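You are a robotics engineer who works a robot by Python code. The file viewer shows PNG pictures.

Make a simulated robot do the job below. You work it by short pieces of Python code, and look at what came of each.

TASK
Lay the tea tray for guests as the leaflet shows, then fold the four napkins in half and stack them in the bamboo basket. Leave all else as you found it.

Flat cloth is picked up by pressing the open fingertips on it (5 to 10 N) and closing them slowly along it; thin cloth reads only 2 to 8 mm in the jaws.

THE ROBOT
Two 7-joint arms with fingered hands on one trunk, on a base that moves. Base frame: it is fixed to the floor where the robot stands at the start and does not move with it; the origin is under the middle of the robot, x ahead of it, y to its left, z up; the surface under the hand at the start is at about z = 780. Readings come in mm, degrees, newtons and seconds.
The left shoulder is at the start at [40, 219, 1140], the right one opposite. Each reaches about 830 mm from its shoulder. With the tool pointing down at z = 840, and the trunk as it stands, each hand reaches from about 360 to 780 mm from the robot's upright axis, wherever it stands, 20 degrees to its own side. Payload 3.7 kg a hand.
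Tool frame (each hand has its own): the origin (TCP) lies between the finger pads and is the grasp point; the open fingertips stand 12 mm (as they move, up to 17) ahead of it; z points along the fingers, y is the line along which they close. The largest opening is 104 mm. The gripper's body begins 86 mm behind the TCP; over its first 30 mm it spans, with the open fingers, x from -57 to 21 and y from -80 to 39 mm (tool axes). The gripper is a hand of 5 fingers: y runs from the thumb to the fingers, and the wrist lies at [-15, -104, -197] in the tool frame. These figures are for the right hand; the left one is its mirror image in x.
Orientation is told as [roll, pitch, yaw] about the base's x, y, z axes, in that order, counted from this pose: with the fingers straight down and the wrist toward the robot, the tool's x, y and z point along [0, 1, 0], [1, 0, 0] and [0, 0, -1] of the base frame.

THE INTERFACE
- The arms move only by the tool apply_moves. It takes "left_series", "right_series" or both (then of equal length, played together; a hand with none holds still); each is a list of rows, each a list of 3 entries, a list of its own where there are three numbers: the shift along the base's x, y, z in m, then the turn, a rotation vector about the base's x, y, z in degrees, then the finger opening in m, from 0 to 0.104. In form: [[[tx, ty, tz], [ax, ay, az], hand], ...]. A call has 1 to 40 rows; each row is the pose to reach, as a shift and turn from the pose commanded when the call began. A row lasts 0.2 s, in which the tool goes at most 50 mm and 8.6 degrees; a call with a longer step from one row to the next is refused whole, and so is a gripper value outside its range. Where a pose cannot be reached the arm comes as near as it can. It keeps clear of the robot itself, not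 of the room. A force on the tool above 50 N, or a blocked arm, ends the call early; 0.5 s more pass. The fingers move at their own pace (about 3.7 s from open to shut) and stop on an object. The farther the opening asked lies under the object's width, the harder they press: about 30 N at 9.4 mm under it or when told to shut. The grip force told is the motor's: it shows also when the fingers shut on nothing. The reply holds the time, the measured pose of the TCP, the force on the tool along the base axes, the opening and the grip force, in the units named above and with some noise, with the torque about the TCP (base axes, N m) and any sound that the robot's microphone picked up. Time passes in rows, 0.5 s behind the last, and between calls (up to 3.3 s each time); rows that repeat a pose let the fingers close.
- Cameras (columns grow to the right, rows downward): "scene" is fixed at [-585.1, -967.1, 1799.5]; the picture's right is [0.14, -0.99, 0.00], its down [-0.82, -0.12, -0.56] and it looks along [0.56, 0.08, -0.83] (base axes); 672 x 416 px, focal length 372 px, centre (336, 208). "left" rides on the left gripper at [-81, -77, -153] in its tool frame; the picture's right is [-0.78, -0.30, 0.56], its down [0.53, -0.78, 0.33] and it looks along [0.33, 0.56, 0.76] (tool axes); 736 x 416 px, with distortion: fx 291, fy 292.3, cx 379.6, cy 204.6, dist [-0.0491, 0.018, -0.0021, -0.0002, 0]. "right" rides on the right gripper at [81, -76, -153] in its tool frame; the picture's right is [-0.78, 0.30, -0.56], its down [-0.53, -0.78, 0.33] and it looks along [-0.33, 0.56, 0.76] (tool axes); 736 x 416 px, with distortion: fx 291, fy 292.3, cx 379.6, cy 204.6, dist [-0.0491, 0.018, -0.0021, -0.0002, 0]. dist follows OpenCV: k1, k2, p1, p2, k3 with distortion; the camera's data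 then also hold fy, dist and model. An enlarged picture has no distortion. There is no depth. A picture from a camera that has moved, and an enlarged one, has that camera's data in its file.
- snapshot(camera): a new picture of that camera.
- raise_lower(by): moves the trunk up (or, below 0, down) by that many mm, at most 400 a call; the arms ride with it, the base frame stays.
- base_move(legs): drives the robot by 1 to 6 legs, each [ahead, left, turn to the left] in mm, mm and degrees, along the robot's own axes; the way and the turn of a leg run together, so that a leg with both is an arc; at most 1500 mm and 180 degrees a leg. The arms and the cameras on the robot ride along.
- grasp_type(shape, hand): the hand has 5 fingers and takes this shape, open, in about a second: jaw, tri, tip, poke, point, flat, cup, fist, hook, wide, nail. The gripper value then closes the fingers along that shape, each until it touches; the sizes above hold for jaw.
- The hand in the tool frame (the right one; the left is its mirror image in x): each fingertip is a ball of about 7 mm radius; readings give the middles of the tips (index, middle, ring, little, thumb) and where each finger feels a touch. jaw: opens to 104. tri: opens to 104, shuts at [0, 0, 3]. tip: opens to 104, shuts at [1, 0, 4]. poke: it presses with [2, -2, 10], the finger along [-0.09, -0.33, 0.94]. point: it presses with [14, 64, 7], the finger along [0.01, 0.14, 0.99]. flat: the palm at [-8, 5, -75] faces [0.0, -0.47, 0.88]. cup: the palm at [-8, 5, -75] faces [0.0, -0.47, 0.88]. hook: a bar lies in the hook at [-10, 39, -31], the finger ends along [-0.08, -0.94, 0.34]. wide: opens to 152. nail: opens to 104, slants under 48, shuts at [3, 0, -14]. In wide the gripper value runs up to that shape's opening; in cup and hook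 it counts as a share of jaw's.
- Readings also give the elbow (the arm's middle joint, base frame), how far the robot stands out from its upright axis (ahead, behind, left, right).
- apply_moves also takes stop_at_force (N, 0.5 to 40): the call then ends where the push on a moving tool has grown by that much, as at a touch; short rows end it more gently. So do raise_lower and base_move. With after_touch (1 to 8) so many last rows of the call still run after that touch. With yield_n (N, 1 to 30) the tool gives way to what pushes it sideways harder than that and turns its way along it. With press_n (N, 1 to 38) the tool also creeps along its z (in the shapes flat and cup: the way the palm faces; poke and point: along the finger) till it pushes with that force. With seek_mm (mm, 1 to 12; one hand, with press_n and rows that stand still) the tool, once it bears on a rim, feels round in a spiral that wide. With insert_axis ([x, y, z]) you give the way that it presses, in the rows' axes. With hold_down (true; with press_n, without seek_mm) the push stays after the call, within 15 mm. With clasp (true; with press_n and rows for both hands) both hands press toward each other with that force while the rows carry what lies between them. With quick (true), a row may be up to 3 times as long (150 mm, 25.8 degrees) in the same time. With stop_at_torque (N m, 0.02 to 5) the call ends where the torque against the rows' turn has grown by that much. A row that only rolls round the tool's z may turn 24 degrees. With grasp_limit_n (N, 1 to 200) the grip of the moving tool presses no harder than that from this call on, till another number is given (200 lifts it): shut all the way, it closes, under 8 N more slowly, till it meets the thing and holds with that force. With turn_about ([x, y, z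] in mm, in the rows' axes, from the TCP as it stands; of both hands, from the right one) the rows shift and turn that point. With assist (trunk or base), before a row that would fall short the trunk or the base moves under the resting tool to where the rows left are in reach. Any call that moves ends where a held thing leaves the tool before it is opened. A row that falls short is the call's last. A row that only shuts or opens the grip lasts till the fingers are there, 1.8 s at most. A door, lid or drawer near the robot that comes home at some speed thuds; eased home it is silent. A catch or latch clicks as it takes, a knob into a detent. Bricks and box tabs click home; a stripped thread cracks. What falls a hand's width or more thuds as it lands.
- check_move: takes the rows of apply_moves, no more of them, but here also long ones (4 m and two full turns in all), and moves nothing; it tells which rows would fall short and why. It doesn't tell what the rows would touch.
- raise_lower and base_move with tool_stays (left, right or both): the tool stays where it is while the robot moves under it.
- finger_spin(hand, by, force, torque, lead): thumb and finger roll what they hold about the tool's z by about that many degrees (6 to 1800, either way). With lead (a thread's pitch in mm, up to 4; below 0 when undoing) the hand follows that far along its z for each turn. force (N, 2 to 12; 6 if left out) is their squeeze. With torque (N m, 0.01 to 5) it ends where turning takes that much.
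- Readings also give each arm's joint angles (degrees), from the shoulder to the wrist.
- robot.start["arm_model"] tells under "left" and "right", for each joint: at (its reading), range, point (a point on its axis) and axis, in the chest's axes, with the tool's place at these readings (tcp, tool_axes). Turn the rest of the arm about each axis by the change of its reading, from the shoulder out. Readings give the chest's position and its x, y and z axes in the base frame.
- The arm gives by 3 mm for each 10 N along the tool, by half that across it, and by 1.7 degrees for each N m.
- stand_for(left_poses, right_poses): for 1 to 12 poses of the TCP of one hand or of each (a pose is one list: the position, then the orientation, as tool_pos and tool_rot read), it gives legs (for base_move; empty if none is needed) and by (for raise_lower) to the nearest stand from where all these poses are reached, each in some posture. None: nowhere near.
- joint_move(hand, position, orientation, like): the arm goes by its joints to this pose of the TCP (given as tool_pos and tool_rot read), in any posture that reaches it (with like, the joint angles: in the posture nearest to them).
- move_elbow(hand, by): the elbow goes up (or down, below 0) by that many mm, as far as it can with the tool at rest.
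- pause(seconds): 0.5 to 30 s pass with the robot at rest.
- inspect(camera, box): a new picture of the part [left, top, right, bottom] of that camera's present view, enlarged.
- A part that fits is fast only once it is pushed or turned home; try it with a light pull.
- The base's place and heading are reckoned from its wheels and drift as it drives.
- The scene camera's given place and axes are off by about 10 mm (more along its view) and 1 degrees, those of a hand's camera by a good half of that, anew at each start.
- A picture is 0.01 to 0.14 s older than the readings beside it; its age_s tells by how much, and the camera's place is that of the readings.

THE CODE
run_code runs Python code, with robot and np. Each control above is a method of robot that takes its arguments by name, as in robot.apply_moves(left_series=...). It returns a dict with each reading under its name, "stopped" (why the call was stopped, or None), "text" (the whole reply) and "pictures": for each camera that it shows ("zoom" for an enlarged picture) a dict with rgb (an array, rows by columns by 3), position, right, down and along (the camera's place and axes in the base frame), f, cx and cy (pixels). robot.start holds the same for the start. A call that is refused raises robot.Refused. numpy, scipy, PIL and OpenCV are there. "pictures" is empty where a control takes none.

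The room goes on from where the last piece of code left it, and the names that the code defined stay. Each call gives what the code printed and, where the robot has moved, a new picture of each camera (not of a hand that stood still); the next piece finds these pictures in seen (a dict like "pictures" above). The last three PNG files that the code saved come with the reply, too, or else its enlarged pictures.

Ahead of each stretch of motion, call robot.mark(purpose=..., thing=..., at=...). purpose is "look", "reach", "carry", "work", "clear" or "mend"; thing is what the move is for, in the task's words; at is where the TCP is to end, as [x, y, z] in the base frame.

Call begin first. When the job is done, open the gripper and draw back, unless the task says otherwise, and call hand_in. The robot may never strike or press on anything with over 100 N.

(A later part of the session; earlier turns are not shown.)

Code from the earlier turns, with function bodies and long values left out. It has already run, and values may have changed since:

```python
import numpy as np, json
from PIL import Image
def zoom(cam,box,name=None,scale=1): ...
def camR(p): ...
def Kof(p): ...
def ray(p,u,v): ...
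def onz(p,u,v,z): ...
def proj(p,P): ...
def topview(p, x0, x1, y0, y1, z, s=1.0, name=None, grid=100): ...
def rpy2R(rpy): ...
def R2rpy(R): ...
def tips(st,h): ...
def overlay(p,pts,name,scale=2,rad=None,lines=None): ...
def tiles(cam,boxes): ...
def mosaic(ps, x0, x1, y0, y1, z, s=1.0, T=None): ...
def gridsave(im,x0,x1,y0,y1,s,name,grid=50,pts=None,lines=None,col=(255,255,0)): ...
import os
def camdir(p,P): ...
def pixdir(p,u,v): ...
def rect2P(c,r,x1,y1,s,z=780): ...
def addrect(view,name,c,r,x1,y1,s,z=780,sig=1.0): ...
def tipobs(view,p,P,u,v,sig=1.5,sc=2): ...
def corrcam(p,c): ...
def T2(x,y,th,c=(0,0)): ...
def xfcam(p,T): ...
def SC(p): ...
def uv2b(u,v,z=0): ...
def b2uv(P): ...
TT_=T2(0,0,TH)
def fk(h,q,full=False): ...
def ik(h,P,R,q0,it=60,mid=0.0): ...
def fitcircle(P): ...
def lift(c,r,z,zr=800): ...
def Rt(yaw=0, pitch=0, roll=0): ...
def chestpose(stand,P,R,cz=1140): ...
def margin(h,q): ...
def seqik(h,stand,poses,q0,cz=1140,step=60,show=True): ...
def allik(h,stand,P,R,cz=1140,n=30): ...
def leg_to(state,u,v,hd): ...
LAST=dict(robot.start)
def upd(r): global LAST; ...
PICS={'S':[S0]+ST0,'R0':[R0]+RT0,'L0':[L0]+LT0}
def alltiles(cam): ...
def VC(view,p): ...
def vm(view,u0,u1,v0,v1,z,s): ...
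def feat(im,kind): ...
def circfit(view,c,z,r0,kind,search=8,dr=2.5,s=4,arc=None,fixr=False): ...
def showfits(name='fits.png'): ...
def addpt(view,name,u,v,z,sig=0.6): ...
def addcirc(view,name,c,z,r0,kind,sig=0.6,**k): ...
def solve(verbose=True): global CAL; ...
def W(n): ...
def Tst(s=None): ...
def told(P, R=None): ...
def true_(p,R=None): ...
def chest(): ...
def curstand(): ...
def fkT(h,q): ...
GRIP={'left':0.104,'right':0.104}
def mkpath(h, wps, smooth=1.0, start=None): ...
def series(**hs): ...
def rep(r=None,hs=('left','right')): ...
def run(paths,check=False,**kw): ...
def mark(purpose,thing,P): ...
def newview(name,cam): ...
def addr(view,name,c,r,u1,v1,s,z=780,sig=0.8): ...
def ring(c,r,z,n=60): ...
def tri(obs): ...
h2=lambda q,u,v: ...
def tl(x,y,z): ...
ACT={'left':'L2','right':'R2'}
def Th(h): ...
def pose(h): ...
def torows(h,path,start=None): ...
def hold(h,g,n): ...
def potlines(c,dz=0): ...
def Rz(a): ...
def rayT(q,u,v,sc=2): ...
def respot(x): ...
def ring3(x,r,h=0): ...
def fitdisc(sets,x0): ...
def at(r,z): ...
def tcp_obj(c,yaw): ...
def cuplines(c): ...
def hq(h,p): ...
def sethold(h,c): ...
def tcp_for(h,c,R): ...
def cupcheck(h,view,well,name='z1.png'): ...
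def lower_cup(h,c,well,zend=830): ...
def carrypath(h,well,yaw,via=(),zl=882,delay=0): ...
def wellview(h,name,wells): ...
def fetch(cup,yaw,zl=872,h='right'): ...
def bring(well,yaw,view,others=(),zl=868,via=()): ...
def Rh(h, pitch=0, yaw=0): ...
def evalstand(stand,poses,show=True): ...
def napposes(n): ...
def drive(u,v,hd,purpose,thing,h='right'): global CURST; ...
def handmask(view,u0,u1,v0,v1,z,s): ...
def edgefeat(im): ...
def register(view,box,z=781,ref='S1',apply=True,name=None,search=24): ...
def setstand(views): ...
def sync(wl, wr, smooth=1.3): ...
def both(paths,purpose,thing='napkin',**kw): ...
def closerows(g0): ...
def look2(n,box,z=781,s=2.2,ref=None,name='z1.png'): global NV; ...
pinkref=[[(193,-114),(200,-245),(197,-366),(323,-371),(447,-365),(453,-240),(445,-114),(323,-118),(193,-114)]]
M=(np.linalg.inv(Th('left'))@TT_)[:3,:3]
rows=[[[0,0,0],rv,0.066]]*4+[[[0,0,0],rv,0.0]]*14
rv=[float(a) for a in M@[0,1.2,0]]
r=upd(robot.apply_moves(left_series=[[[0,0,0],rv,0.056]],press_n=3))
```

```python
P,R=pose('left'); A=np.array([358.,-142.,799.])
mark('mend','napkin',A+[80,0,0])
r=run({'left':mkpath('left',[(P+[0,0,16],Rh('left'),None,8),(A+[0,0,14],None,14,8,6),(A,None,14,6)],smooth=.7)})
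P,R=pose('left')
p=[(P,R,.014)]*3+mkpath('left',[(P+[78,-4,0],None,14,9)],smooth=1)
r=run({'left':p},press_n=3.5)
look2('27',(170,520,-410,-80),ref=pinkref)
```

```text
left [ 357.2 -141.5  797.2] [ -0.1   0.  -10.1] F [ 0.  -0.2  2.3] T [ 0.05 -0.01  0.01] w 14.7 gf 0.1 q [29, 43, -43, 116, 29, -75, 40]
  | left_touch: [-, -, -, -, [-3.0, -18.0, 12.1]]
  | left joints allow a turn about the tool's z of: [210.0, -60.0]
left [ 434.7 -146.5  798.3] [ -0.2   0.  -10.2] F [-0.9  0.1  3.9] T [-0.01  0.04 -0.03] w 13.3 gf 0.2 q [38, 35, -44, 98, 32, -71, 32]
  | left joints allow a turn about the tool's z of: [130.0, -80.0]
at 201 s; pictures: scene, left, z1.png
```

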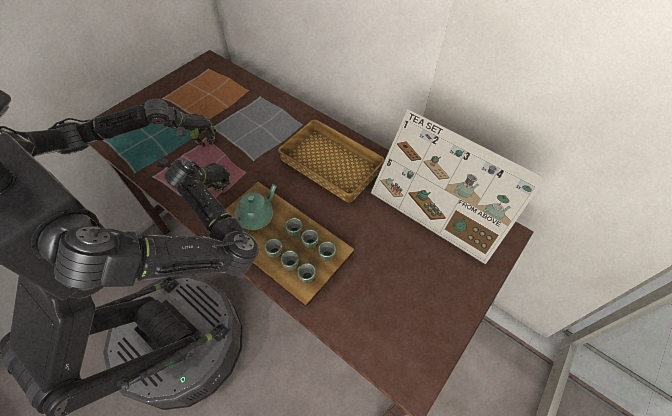

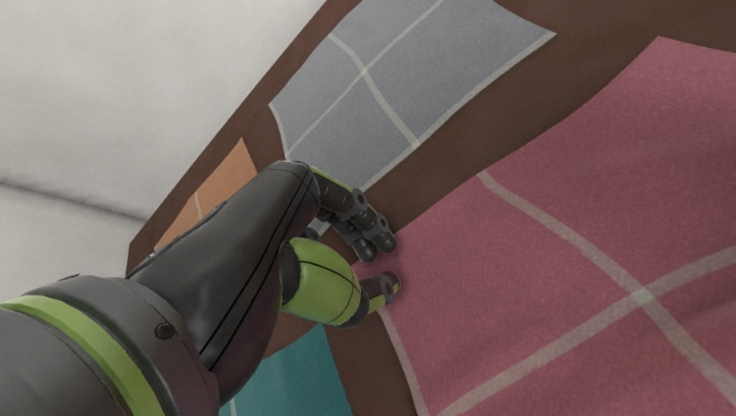

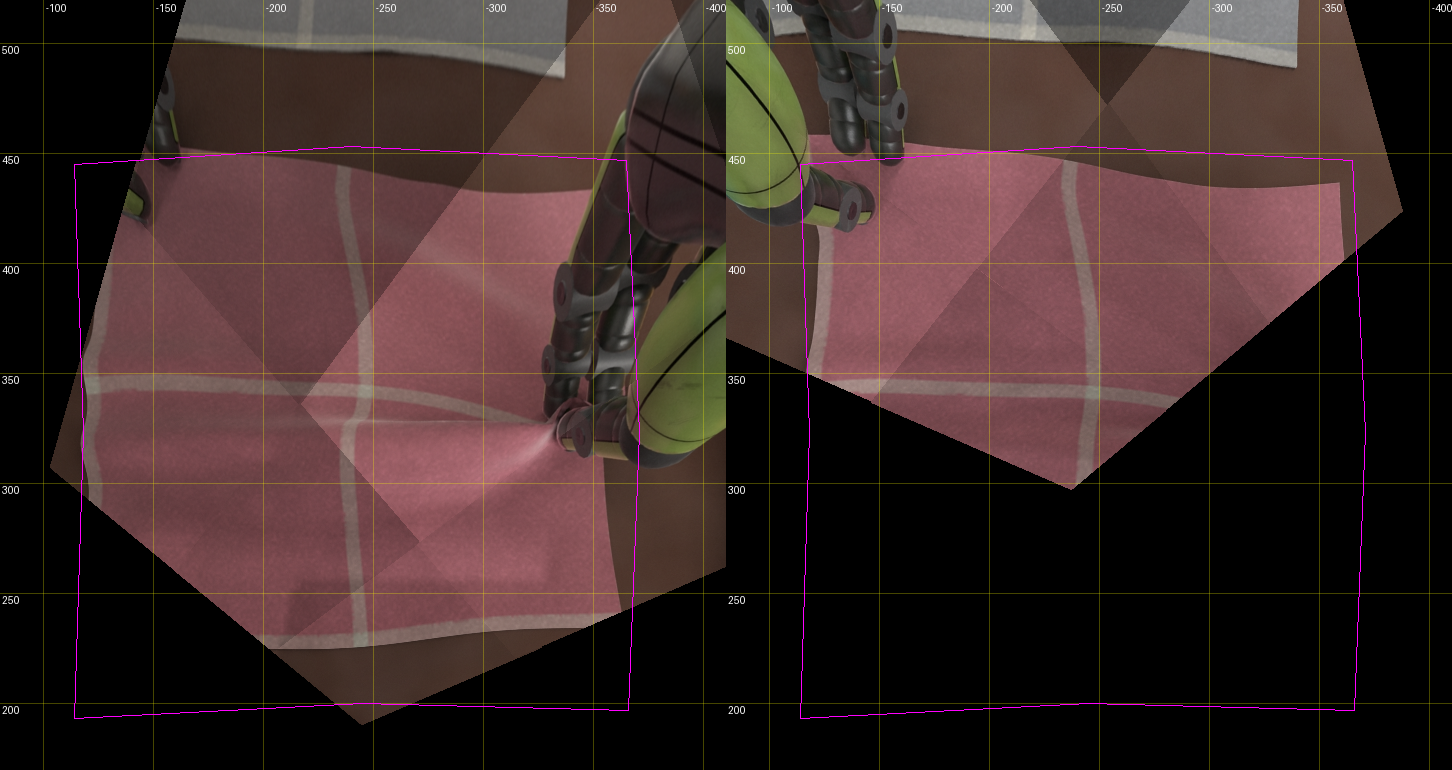

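```python
P,R=pose('left'); A=np.array([341.,-146.5,800.])
mark('mend','napkin',A)
r=run({'left':mkpath('left',[(P+[0,0,16],Rh('left',-1.2),None,8),(A+[0,0,14],None,36,20),(A,None,36,6)],smooth=.8)})
r=upd(robot.apply_moves(left_series=hold('left',36,5),press_n=6)); rep(r,['left']); print(LAST['left_fingertips'])
look2('28',(270,420,-230,-90),ref=pinkref,s=4)
```

```text
left [ 340.8 -145.5  798.9] [ 0.5 -0.9 -9.8] F [ 0.4 -0.3  0. ] T [0.06 0.04 0.01] w 35.2 gf 0.0 q [26, 44, -42, 120, 26, -76, 42]
  | left joints allow a turn about the tool's z of: [220.0, -80.0]
left [ 341.3 -145.7  797.6] [ 0.5 -0.8 -9.8] F [-0.4  0.1  6.1] T [ 0.07  0.21 -0.01] w 37.4 gf 0.0 q [26, 43, -42, 120, 26, -76, 42]
  | left_mean force: [-0.24, -0.04, 4.8]
  | left_touch: [-, -, -, -, [-2.6, -29.5, 11.3]]
  | right_mean force: [0.18, 0.23, 1.03]
  | left joints allow a turn about the tool's z of: [220.0, -80.0]
[[-7.6, 24.3, 3.7], [9.0, 25.0, 3.4], [25.3, -7.4, -54.8], [37.2, -7.6, -62.1], [-0.5, -26.2, 2.6]]
at 204 s; pictures: scene, left, z1.png
```

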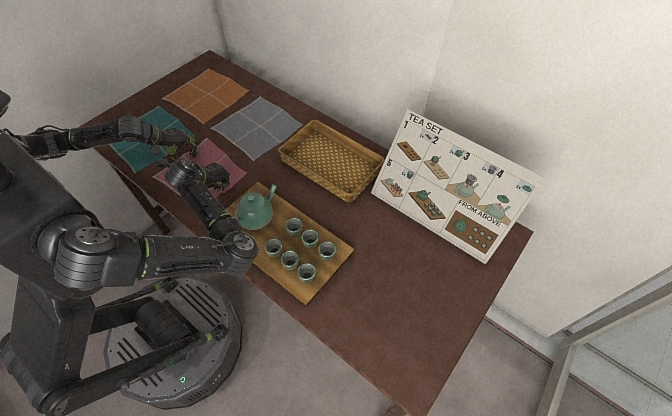

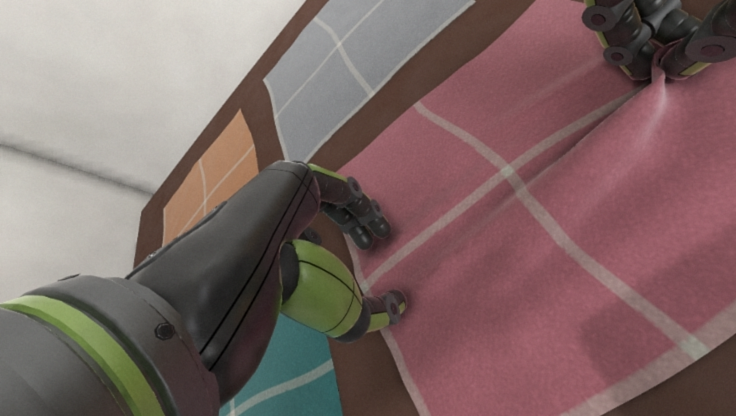

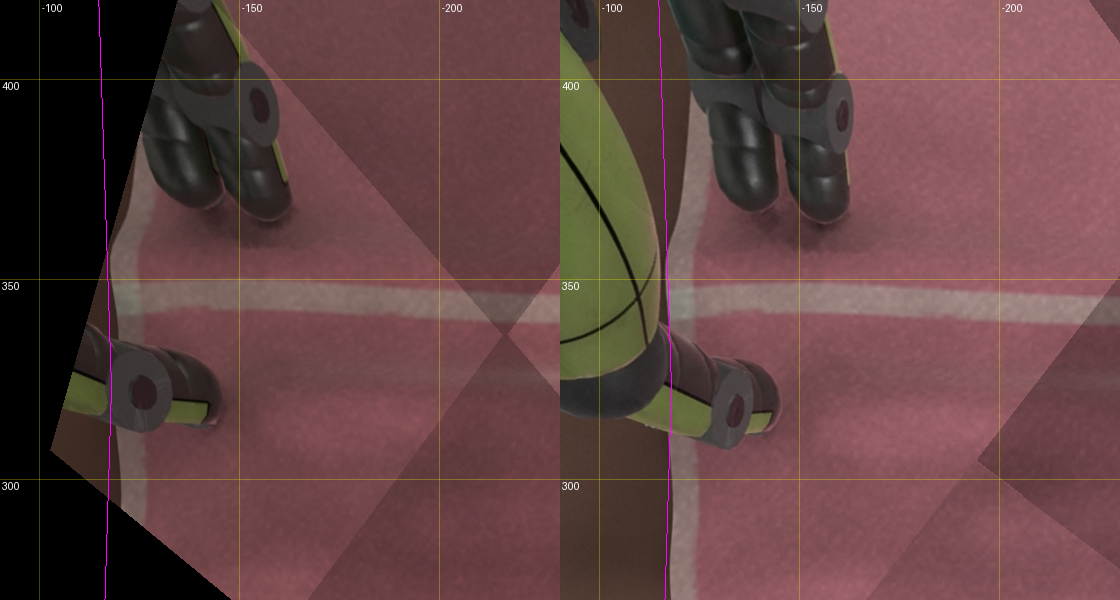

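```python
M=(np.linalg.inv(Th('left'))@TT_)[:3,:3]; rv=[float(a) for a in M@[0,2.0,0]]
mark('work','napkin',pose('left')[0])
r=upd(robot.apply_moves(left_series=[[[0,0,0],rv,0.036]]*3,press_n=8)); rep(r,['left'])
r=upd(robot.apply_moves(left_series=hold('left',0,2),press_n=8,grasp_limit_n=30)); rep(r); print(LAST['left_fingertips'])
look2('29',(170,480,-410,-80),ref=pinkref)
```

```text
left [ 342.3 -145.6  797.2] [ 0.   0.4 -9.8] F [0.  1.3 7.4] T [-0.01 -0.14  0.04] w 35.7 gf 0.1 q [27, 43, -42, 119, 28, -77, 41]
  | left_mean force: [0.84, 0.8, 6.86]
  | right_mean force: [0.05, 0.13, 1.04]
  | left joints allow a turn about the tool's z of: [210.0, -50.0]
left [ 341.2 -144.9  795.4] [ 0.   0.8 -9.9] F [-1.4  1.6  4.5] T [-0.04 -0.03 -0.02] w 0.0 gf 30.2 q [27, 43, -42, 119, 28, -77, 41]
right [ 324.5 -340.7  789.6] [ 0.2 -0.5  9.7] F [ 0.4 -0.2  1.3] T [0.03 0.04 0.02] w 5.7 gf 30.1 q [49, 25, -76, 113, 19, -86, 69]
  | left_mean force: [0.84, 0.58, 7.3]
  | right_mean force: [0.26, 0.07, 0.82]
  | left joints allow a turn about the tool's z of: [210.0, -50.0]
[[-8.8, 11.9, 1.8], [8.8, -6.5, -1.0], [25.4, -7.3, -58.6], [36.2, -8.4, -63.5], [-1.8, 5.9, 0.4]]
at 208 s; pictures: scene, left, z1.png
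```

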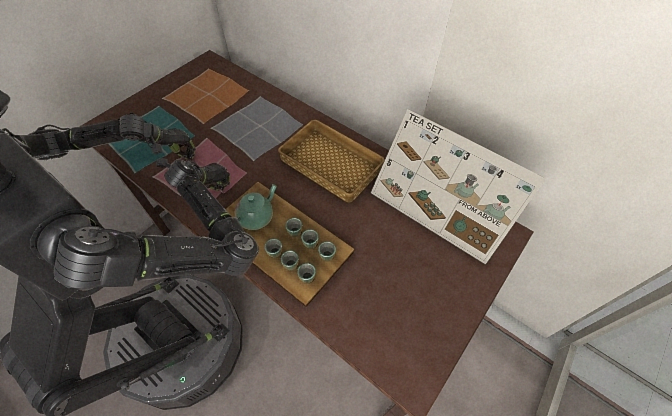

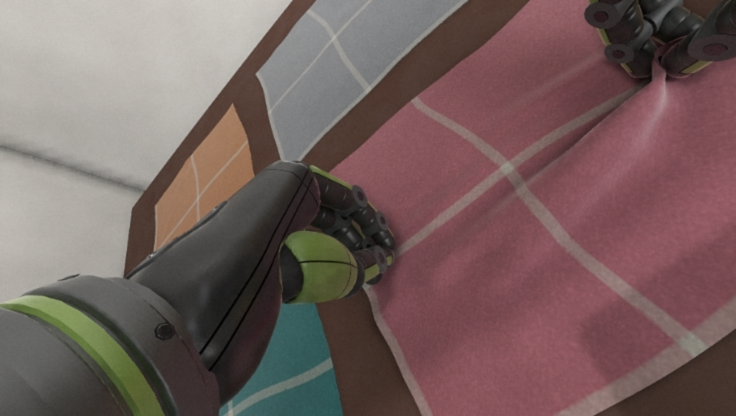

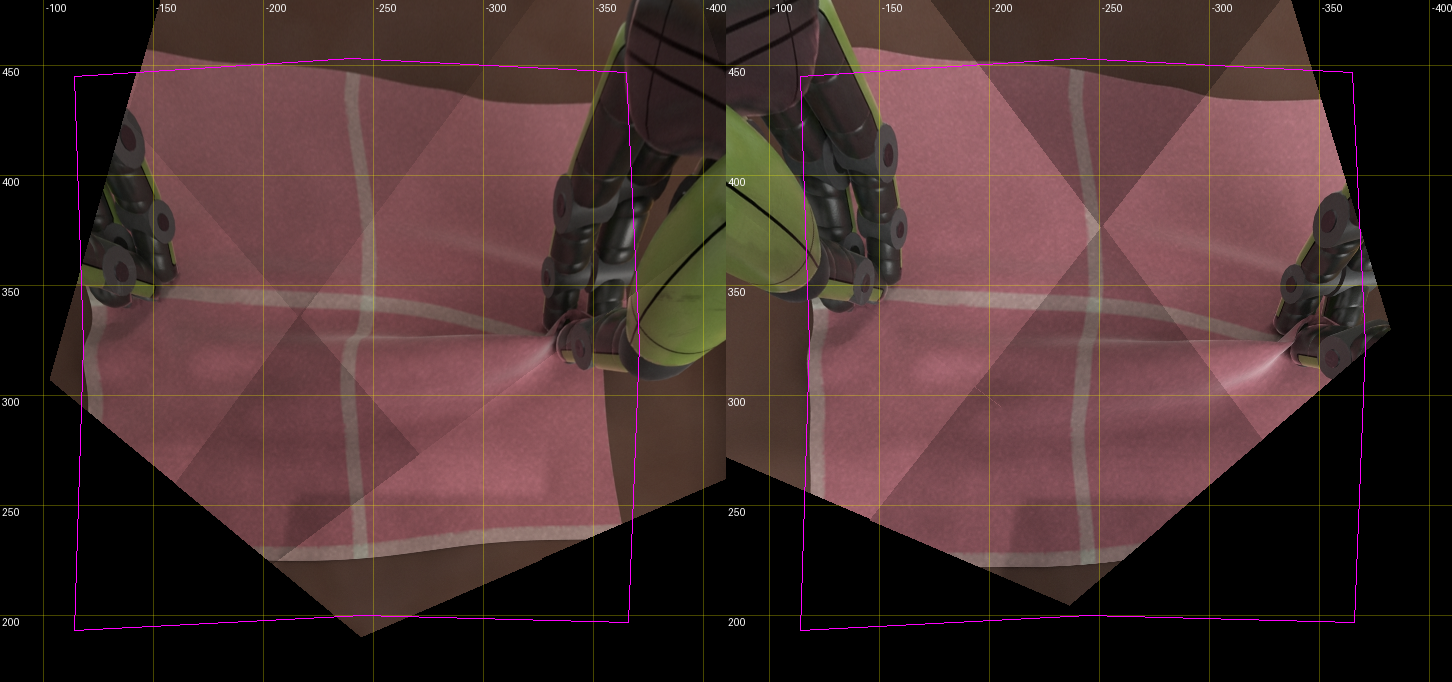

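```python
P,R=pose('left'); A=np.array([340.,-150.,800.])
mark('mend','napkin',A)
r=run({'left':mkpath('left',[(P+[0,0,14],Rh('left',-0.8),0,8),(A+[0,0,10],None,92,5,15),(A,None,92,6)],smooth=.5)})
r=upd(robot.apply_moves(left_series=hold('left',92,5),press_n=7)); rep(r,['left']); print(LAST['left_fingertips'])
mark('work','napkin',pose('left')[0])
r=upd(robot.apply_moves(left_series=hold('left',52,1),press_n=7)); rep(r,['left']); print(LAST['left_fingertips'])
look2('30',(170,480,-410,-80),ref=pinkref)
```

```text
left [ 340.2 -151.5  798. ] [ 0.1 -0.7 -9.8] F [ 0.2 -0.5 -0.2] T [0.07 0.   0.02] w 92.4 gf 0.1 q [26, 43, -42, 120, 25, -77, 42]
  | left joints allow a turn about the tool's z of: [220.0, -80.0]
left [ 340.8 -151.3  796.1] [ 0.2 -0.8 -9.7] F [0.3 0.2 7.6] T [0.08 0.18 0.08] w 91.6 gf 0.0 q [26, 42, -42, 120, 25, -77, 42]
  | left_mean force: [0.18, -0.4, 5.52]
  | left_touch: [-, -, -, -, [-0.1, -54.9, 9.7]]
  | right_mean force: [0.16, 0.29, 1.04]
  | left joints allow a turn about the tool's z of: [220.0, -80.0]
[[-9.1, 53.1, 4.1], [8.8, 53.1, 3.9], [25.3, -6.8, -54.8], [36.4, -7.9, -62.4], [-0.5, -54.4, 2.9]]
left [ 341.9 -151.1  794.3] [ 0.1 -0.8 -9.8] F [ 2.5 -0.1  3.6] T [-0.02 -0.04  0.  ] w 23.8 gf 9.3 q [26, 43, -42, 120, 25, -76, 42]
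  | left joints allow a turn about the tool's z of: [220.0, -80.0]
[[-7.1, 10.9, 0.6], [9.0, 9.8, -0.7], [25.1, -7.3, -59.8], [36.2, -7.2, -65.6], [-3.0, -2.6, -3.8]]
at 216 s; pictures: scene, left, z1.png
```

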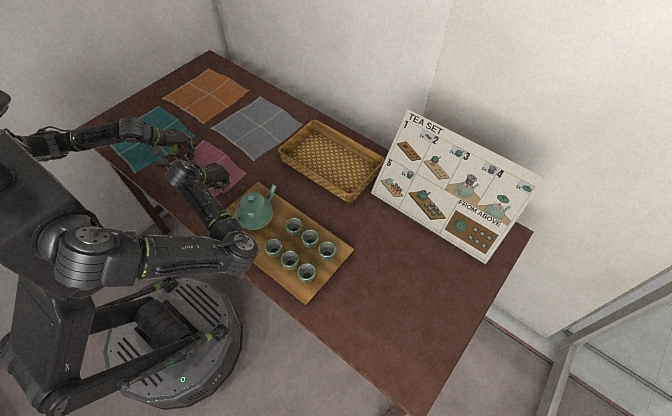

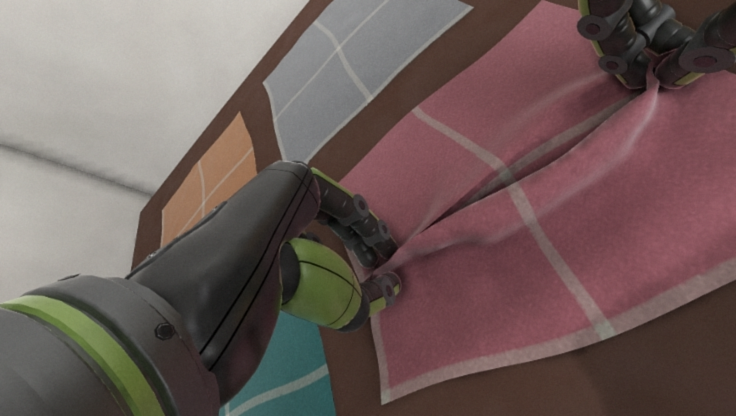

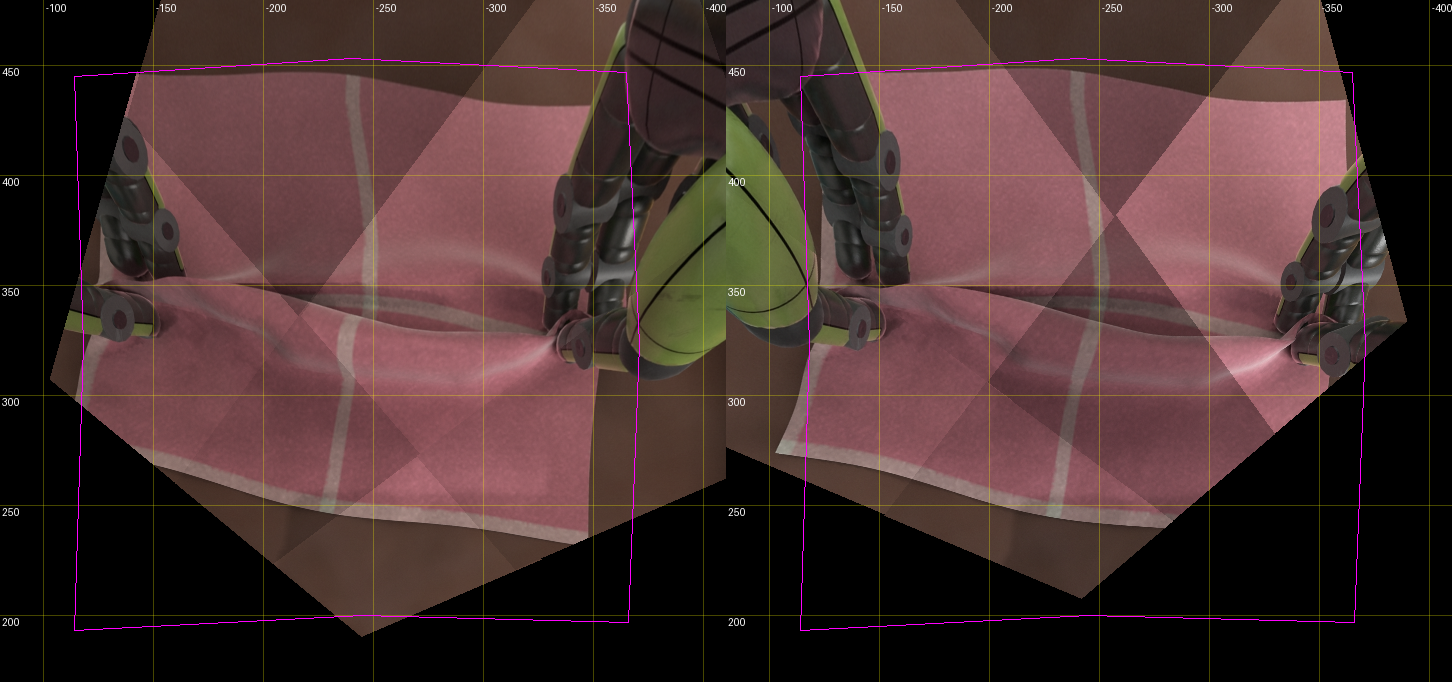

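```python
mark('work','napkin',pose('left')[0])
r=upd(robot.apply_moves(left_series=hold('left',0,1),grasp_limit_n=30)); rep(r); print(LAST['left_fingertips'])
a=zoom('right',[60,0,260,130],'z2.png',2); a=zoom('scene',[150,130,240,195],'z1.png',2)
```

```text
left [ 341.8 -151.5  797. ] [-0.  -1.2 -9.8] F [ 1.8 -1.1  7.8] T [-0.03  0.02  0.01] w 0.8 gf 29.7 q [26, 43, -42, 120, 25, -76, 42]
right [ 324.6 -341.1  789.7] [ 0.3 -0.6  9.7] F [0.2 0.1 0.9] T [0.03 0.05 0.01] w 5.5 gf 30.2 q [49, 25, -76, 113, 19, -86, 69]
  | left_mean force: [2.52, -1.14, 6.69]
  | right_mean force: [-0.02, 0.22, 1.03]
  | left joints allow a turn about the tool's z of: [220.0, -80.0]
[[-7.6, 3.8, 4.1], [10.1, 1.0, 0.6], [25.1, -6.8, -63.1], [35.8, -7.2, -67.8], [-1.2, -7.4, -0.2]]
at 217 s; pictures: scene, left, z2.png, z1.png
```

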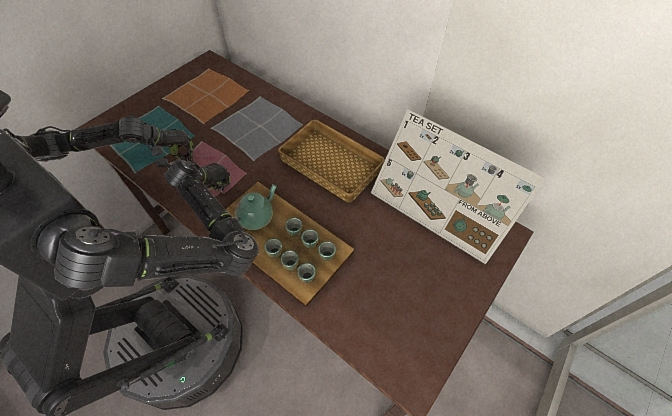

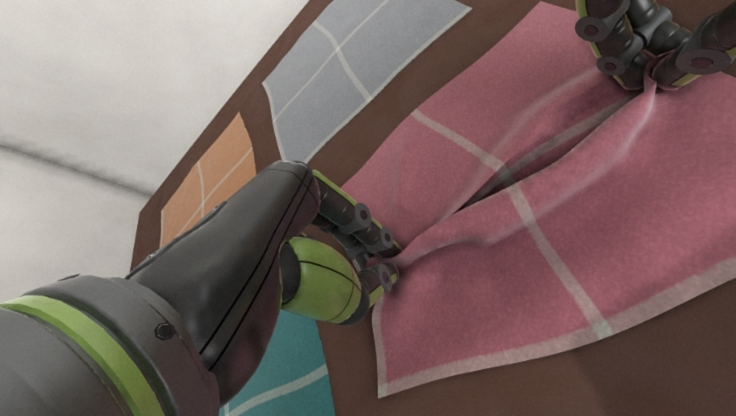

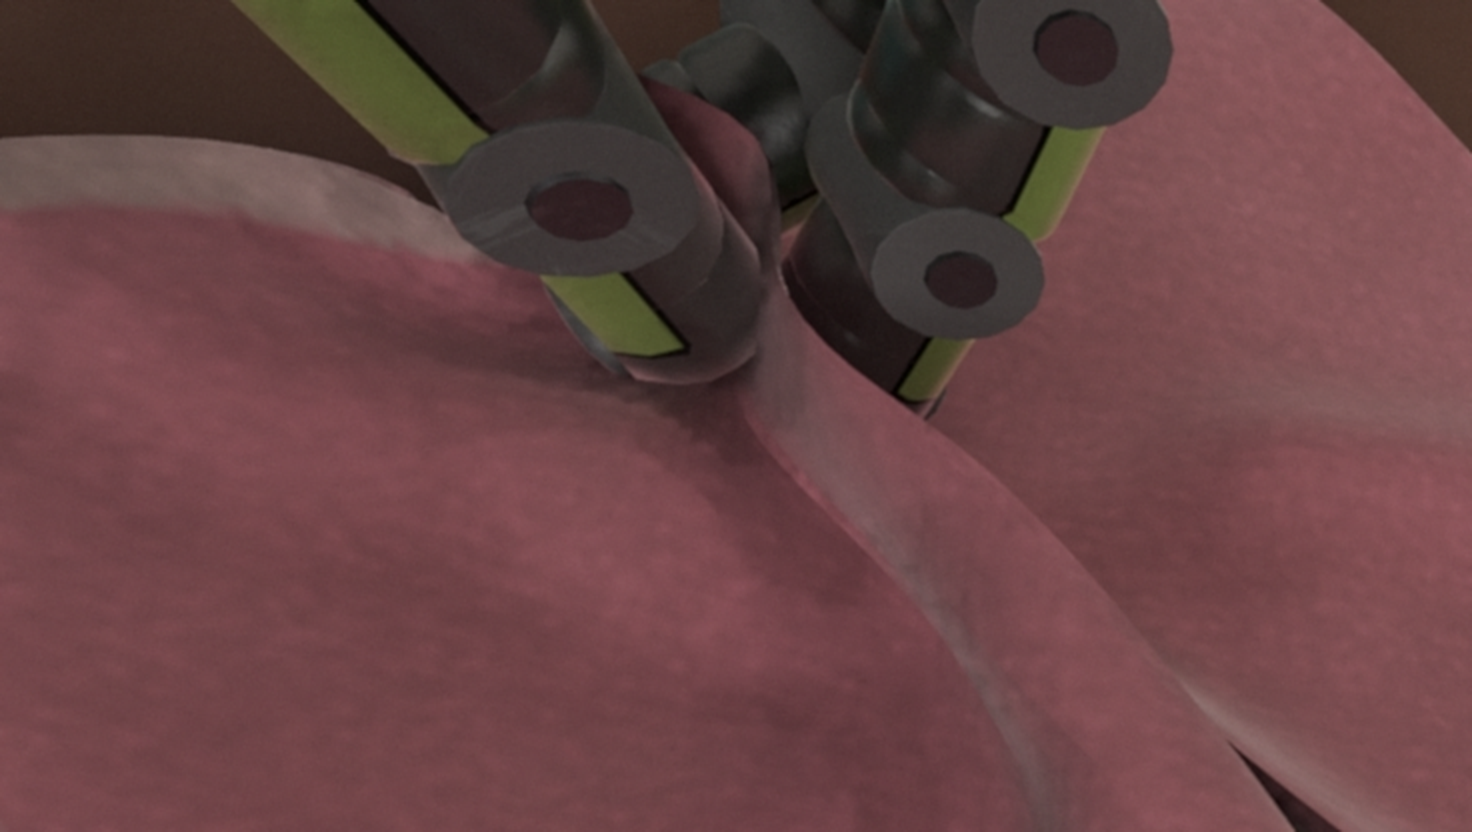

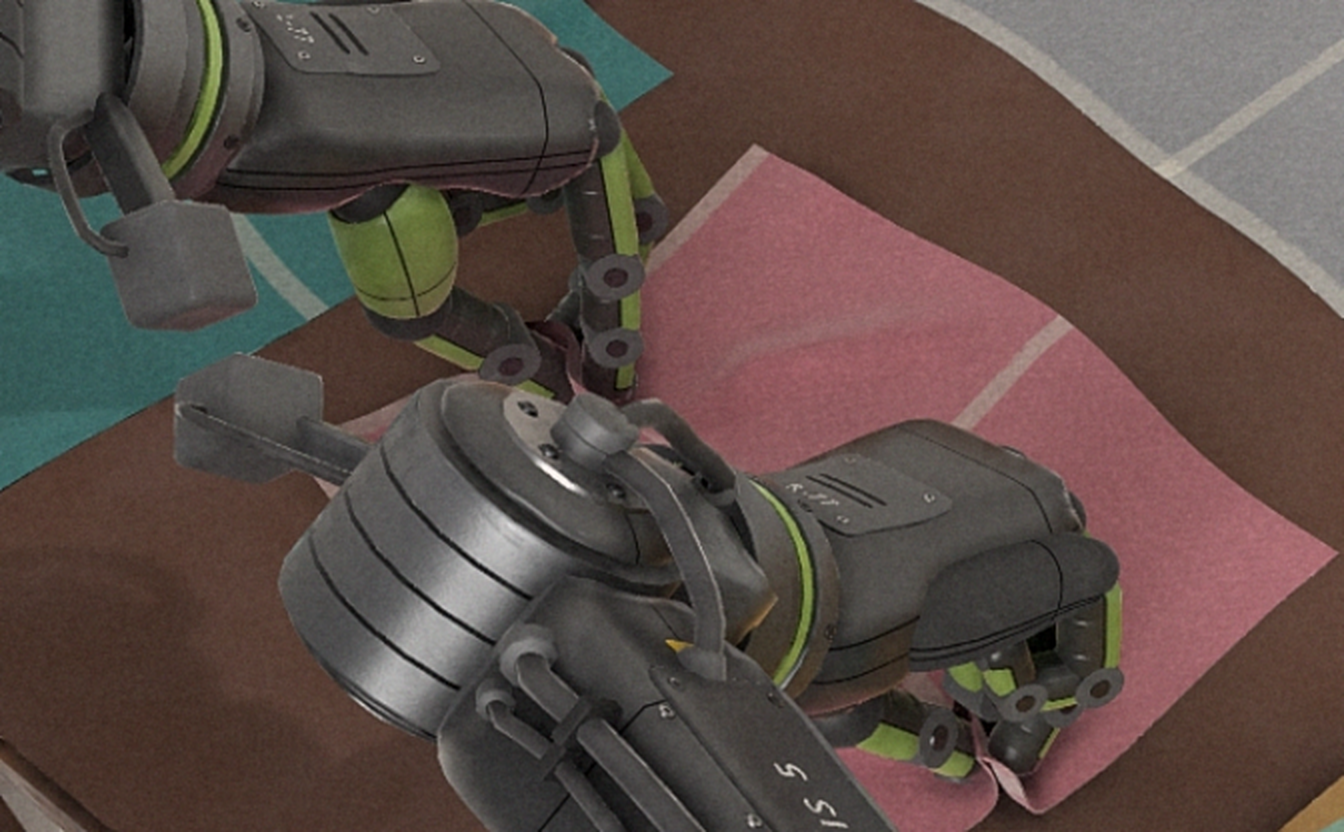

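```python
TOFF={'left':np.array([0,0,-6.5]),'right':np.zeros(3)}
def pose(h):
    Ti=np.linalg.inv(TT_)@Th(h); return Ti[:3,:3]@np.array(LAST[h+'_tool_pos'])+Ti[:3,3]+TOFF[h], Ti[:3,:3]@rpy2R(LAST[h+'_tool_rot'])
PL,RL=pose('left'); PR,RR=pose('right')
p=sync([(PL+[0,0,15],None,0,8),((365,-150,945),Rh('left',-5),0,22)],[(PR+[0,0,15],None,0,8),((365,-342,945),Rh('right',-5),0,22)],1.3)
r=both(p,'carry')
a=zoom('scene',[150,110,270,215],'z1.png',2)
```

```text
left [ 363.  -149.4  941.4] [  1.3  -4.3 -10. ] F [ 0.4 -0.2 -0.7] T [ 0.    0.   -0.02] w 0.0 gf 30.0 q [45, 40, -35, 125, 39, -96, 40]
right [ 365.7 -341.3  945.2] [-0.9 -4.9 10. ] F [-0.4  0.  -0.4] T [ 0.01 -0.04 -0.01] w 5.5 gf 30.3 q [65, 22, -64, 116, 33, -99, 63]
  | left joints allow a turn about the tool's z of: [220.0, -110.0]
  | right joints allow a turn about the tool's z of: [110.0, -220.0]
elbows [121.  90. 977.] [ 210. -644. 1020.]
at 220 s; pictures: scene, right, left, z1.png
```

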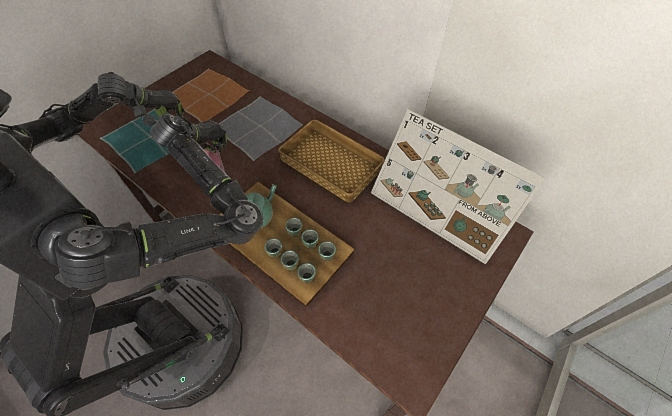

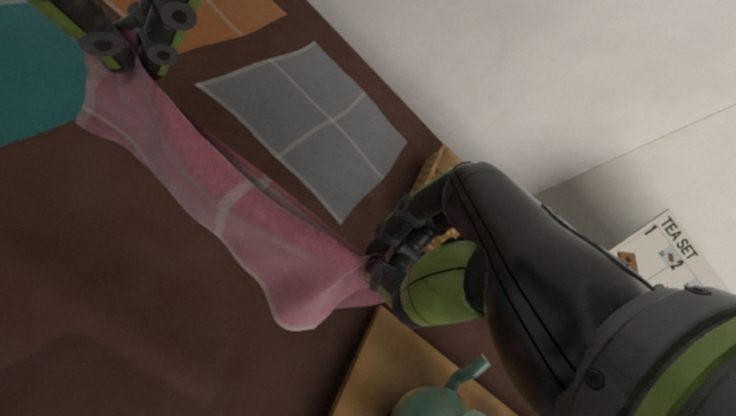

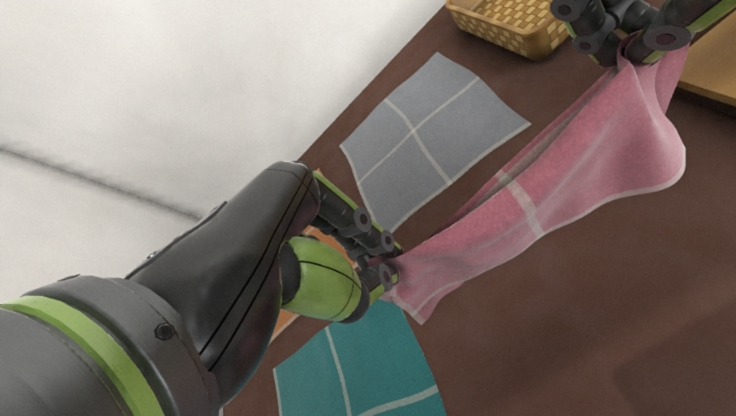

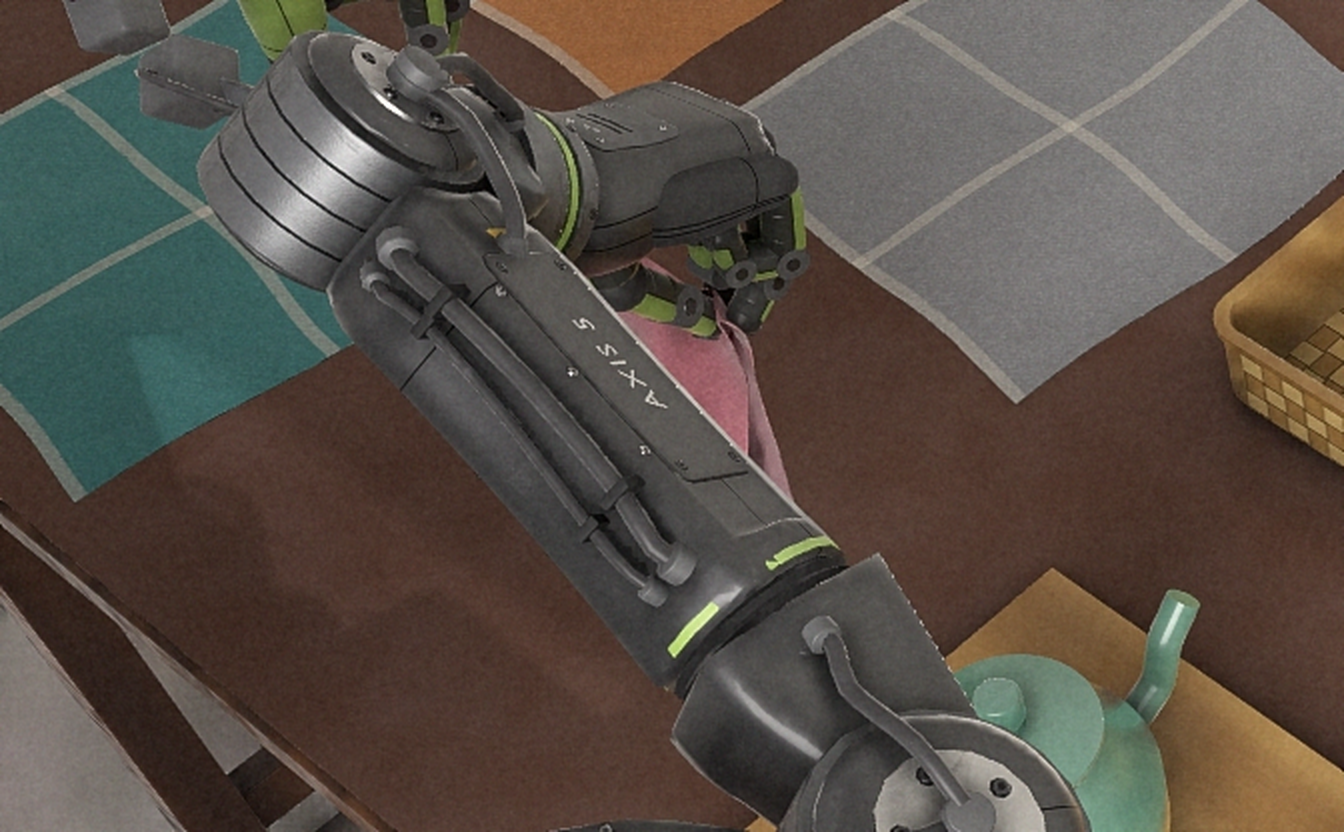

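```python
def snap2(n):
    for h,k in(('right','R'),('left','L')):
        prev=ACT.get(h); newview(k+n,h)
        if prev in CAL['TT']: CAL['TT'][k+n]=CAL['TT'][prev]
def vertview(views,u,v0,v1,z0,z1,s=2.5,name='z1.png'):
    T=TT_@np.array([[0,0,1,0],[0,1,0,0],[1,0,0,0],[0,0,0,1.]]); ims=[]
    for v in views:
        a=mosaic([VC(v,p) for p in PICS[v]],z0,z1,v0,v1,u,s,T); gridsave(a,z0,z1,v0,v1,s,'a.png',50); ims.append(np.array(Image.open('a.png')))
    os.remove('a.png'); Image.fromarray(np.hstack(ims)).save(name)
snap2('31'); vertview(['R31','L31'],365,-400,-90,770,980)
a=zoom('right',[60,20,420,340],'z2.png',2); a=zoom('left',[360,20,720,340],'z3.png',2)
```

```text
at 220 s; pictures: z1.png, z2.png, z3.png
```

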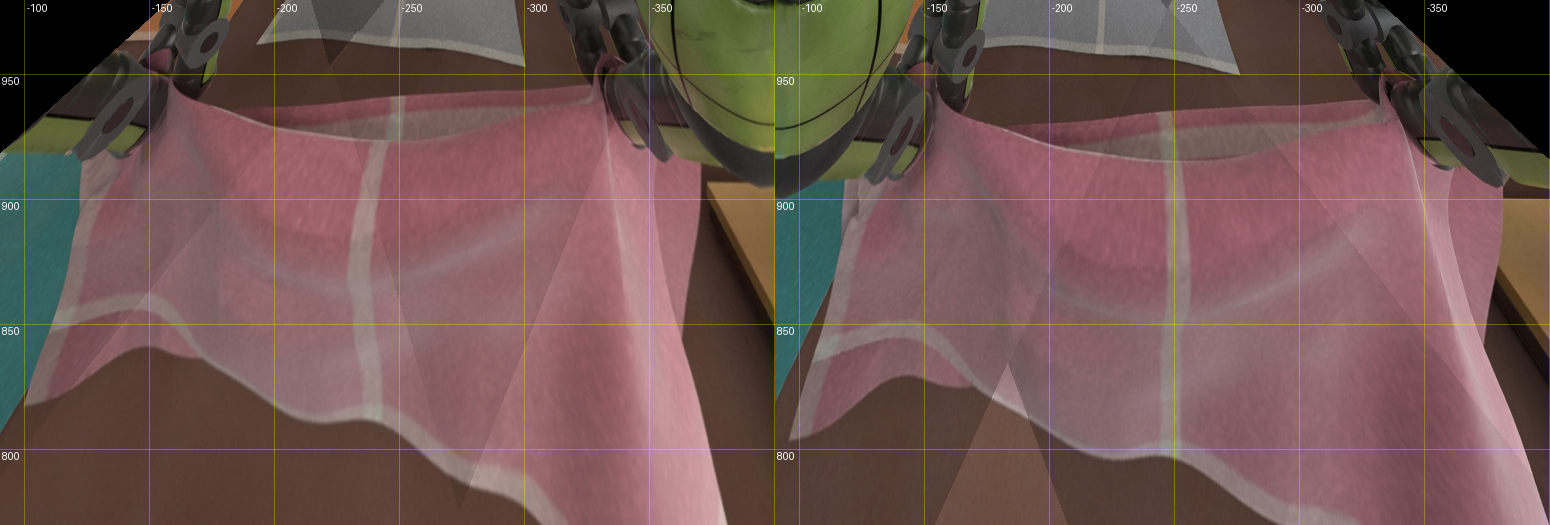

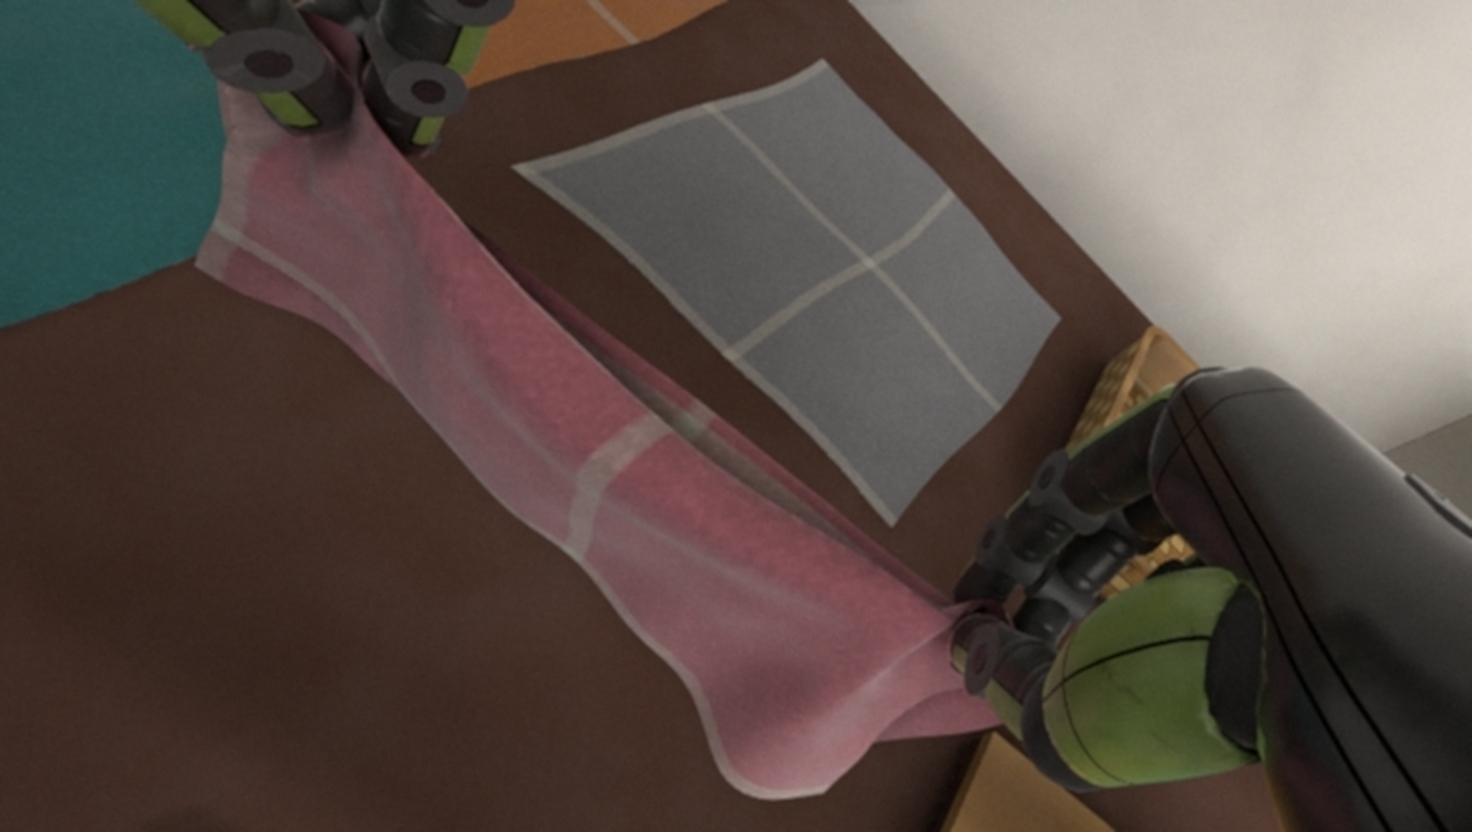

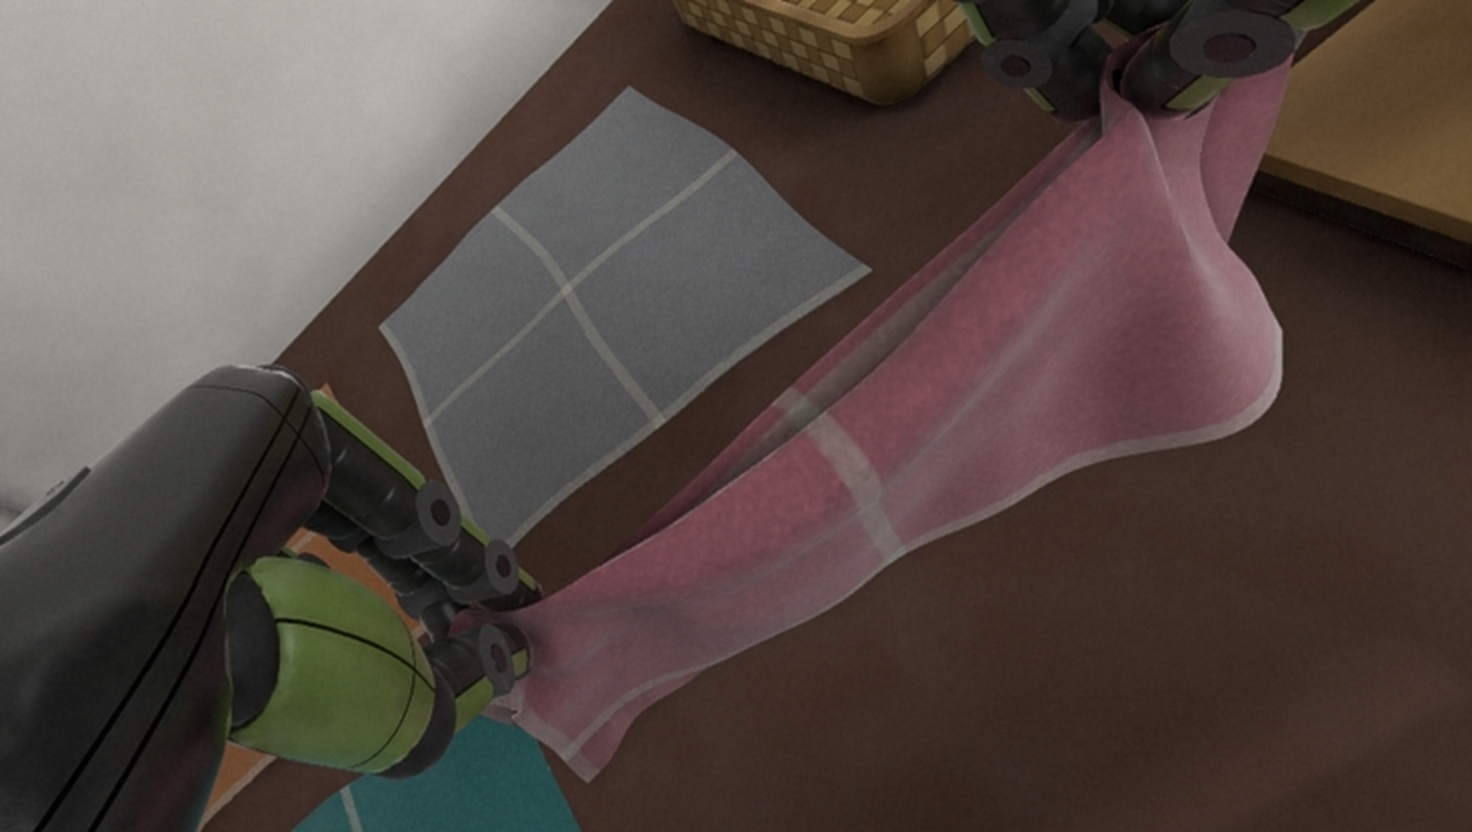

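```python
p=sync([((495,-224,985),Rh('left',-6),0,24)],[((495,-418,985),Rh('right',-6),0,24)],1.5)
r=both(p,'carry')
if r and not r['stopped']:
    r=drive(-15,-564,0,'carry','napkin')
```

```text
left [ 495.8 -223.4  984. ] [  0.8  -5.9 -10. ] F [ 0.2 -0.5 -0.2] T [ 0.05 -0.01  0.02] w 0.0 gf 30.0 q [63, 20, -42, 92, 33, -90, 32]
right [ 495.1 -417.9  984.3] [-1.2 -5.9 10. ] F [-0.  -0.1  0.2] T [0.03 0.04 0.01] w 5.5 gf 29.8 q [72, 26, -57, 92, 42, -84, 42]
  | left joints allow a turn about the tool's z of: [110.0, -120.0]
  | right joints allow a turn about the tool's z of: [120.0, -110.0]
elbows [ 209.   -8. 1018.] [ 215. -669. 1059.]
stand 3 [  -8.6 -566.     0.3] elbows [ 302. -247. 1018.] [ 310. -908. 1059.]
left [ 593.7 -460.8  984. ] [ 0.8 -5.9 -9.8] F [ 0.5 -0.5 -0.2] T [0.05 0.07 0.02] w 0.0 gf 30.6 q [63, 20, -42, 92, 33, -90, 32]
right [ 592.1 -656.2  984. ] [-1.2 -5.9 10.6] F [-0.4 -0.1  0.3] T [0.02 0.01 0.  ] w 5.5 gf 30.0 q [72, 26, -57, 93, 42, -84, 42]
at 227 s; pictures: scene, right, left
```

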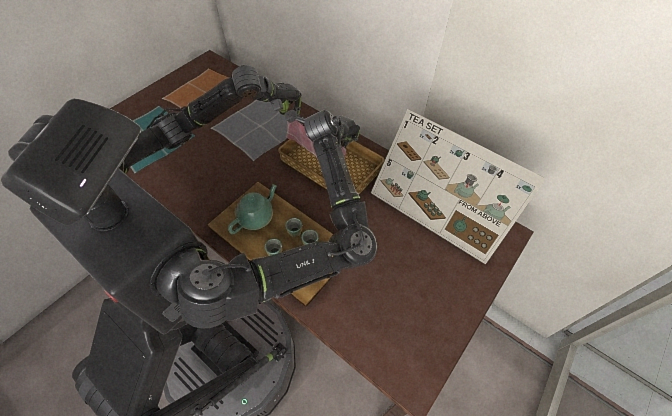

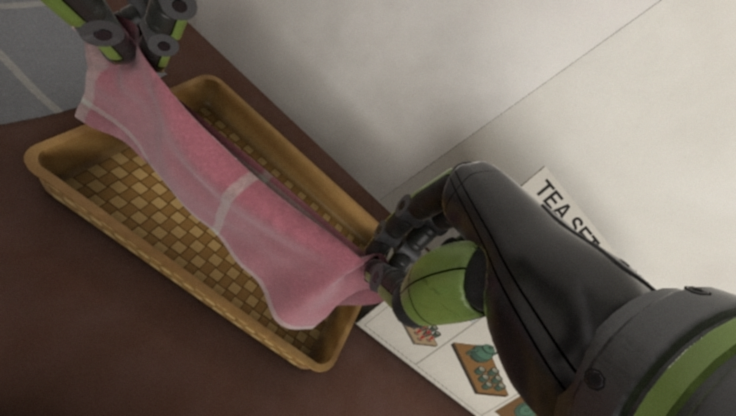

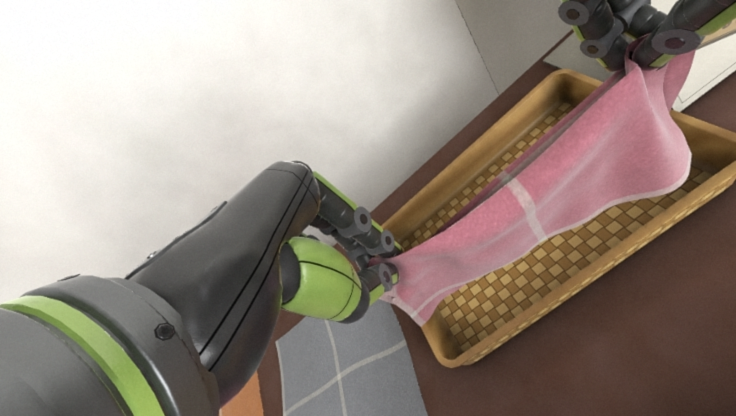

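```python
import inspect as _i
print(pose('left'),pose('right'),GRIP, curstand())
```

```text
(array([ 593.74, -460.81,  984.  ]), array([[ 0.17,  0.98,  0.1 ],
       [ 0.99, -0.17, -0.  ],
       [ 0.01,  0.1 , -0.99]])) (array([ 592.05, -656.24,  984.  ]), array([[-0.18,  0.98,  0.1 ],
       [ 0.98,  0.18, -0.  ],
       [-0.02,  0.1 , -0.99]])) {'left': 0.0, 'right': 0.0} (np.float64(-8.641256912681444), np.float64(-565.990132162069), np.float64(0.3037593781864225))
at 227 s; pictures: none, as the robot has not moved
```

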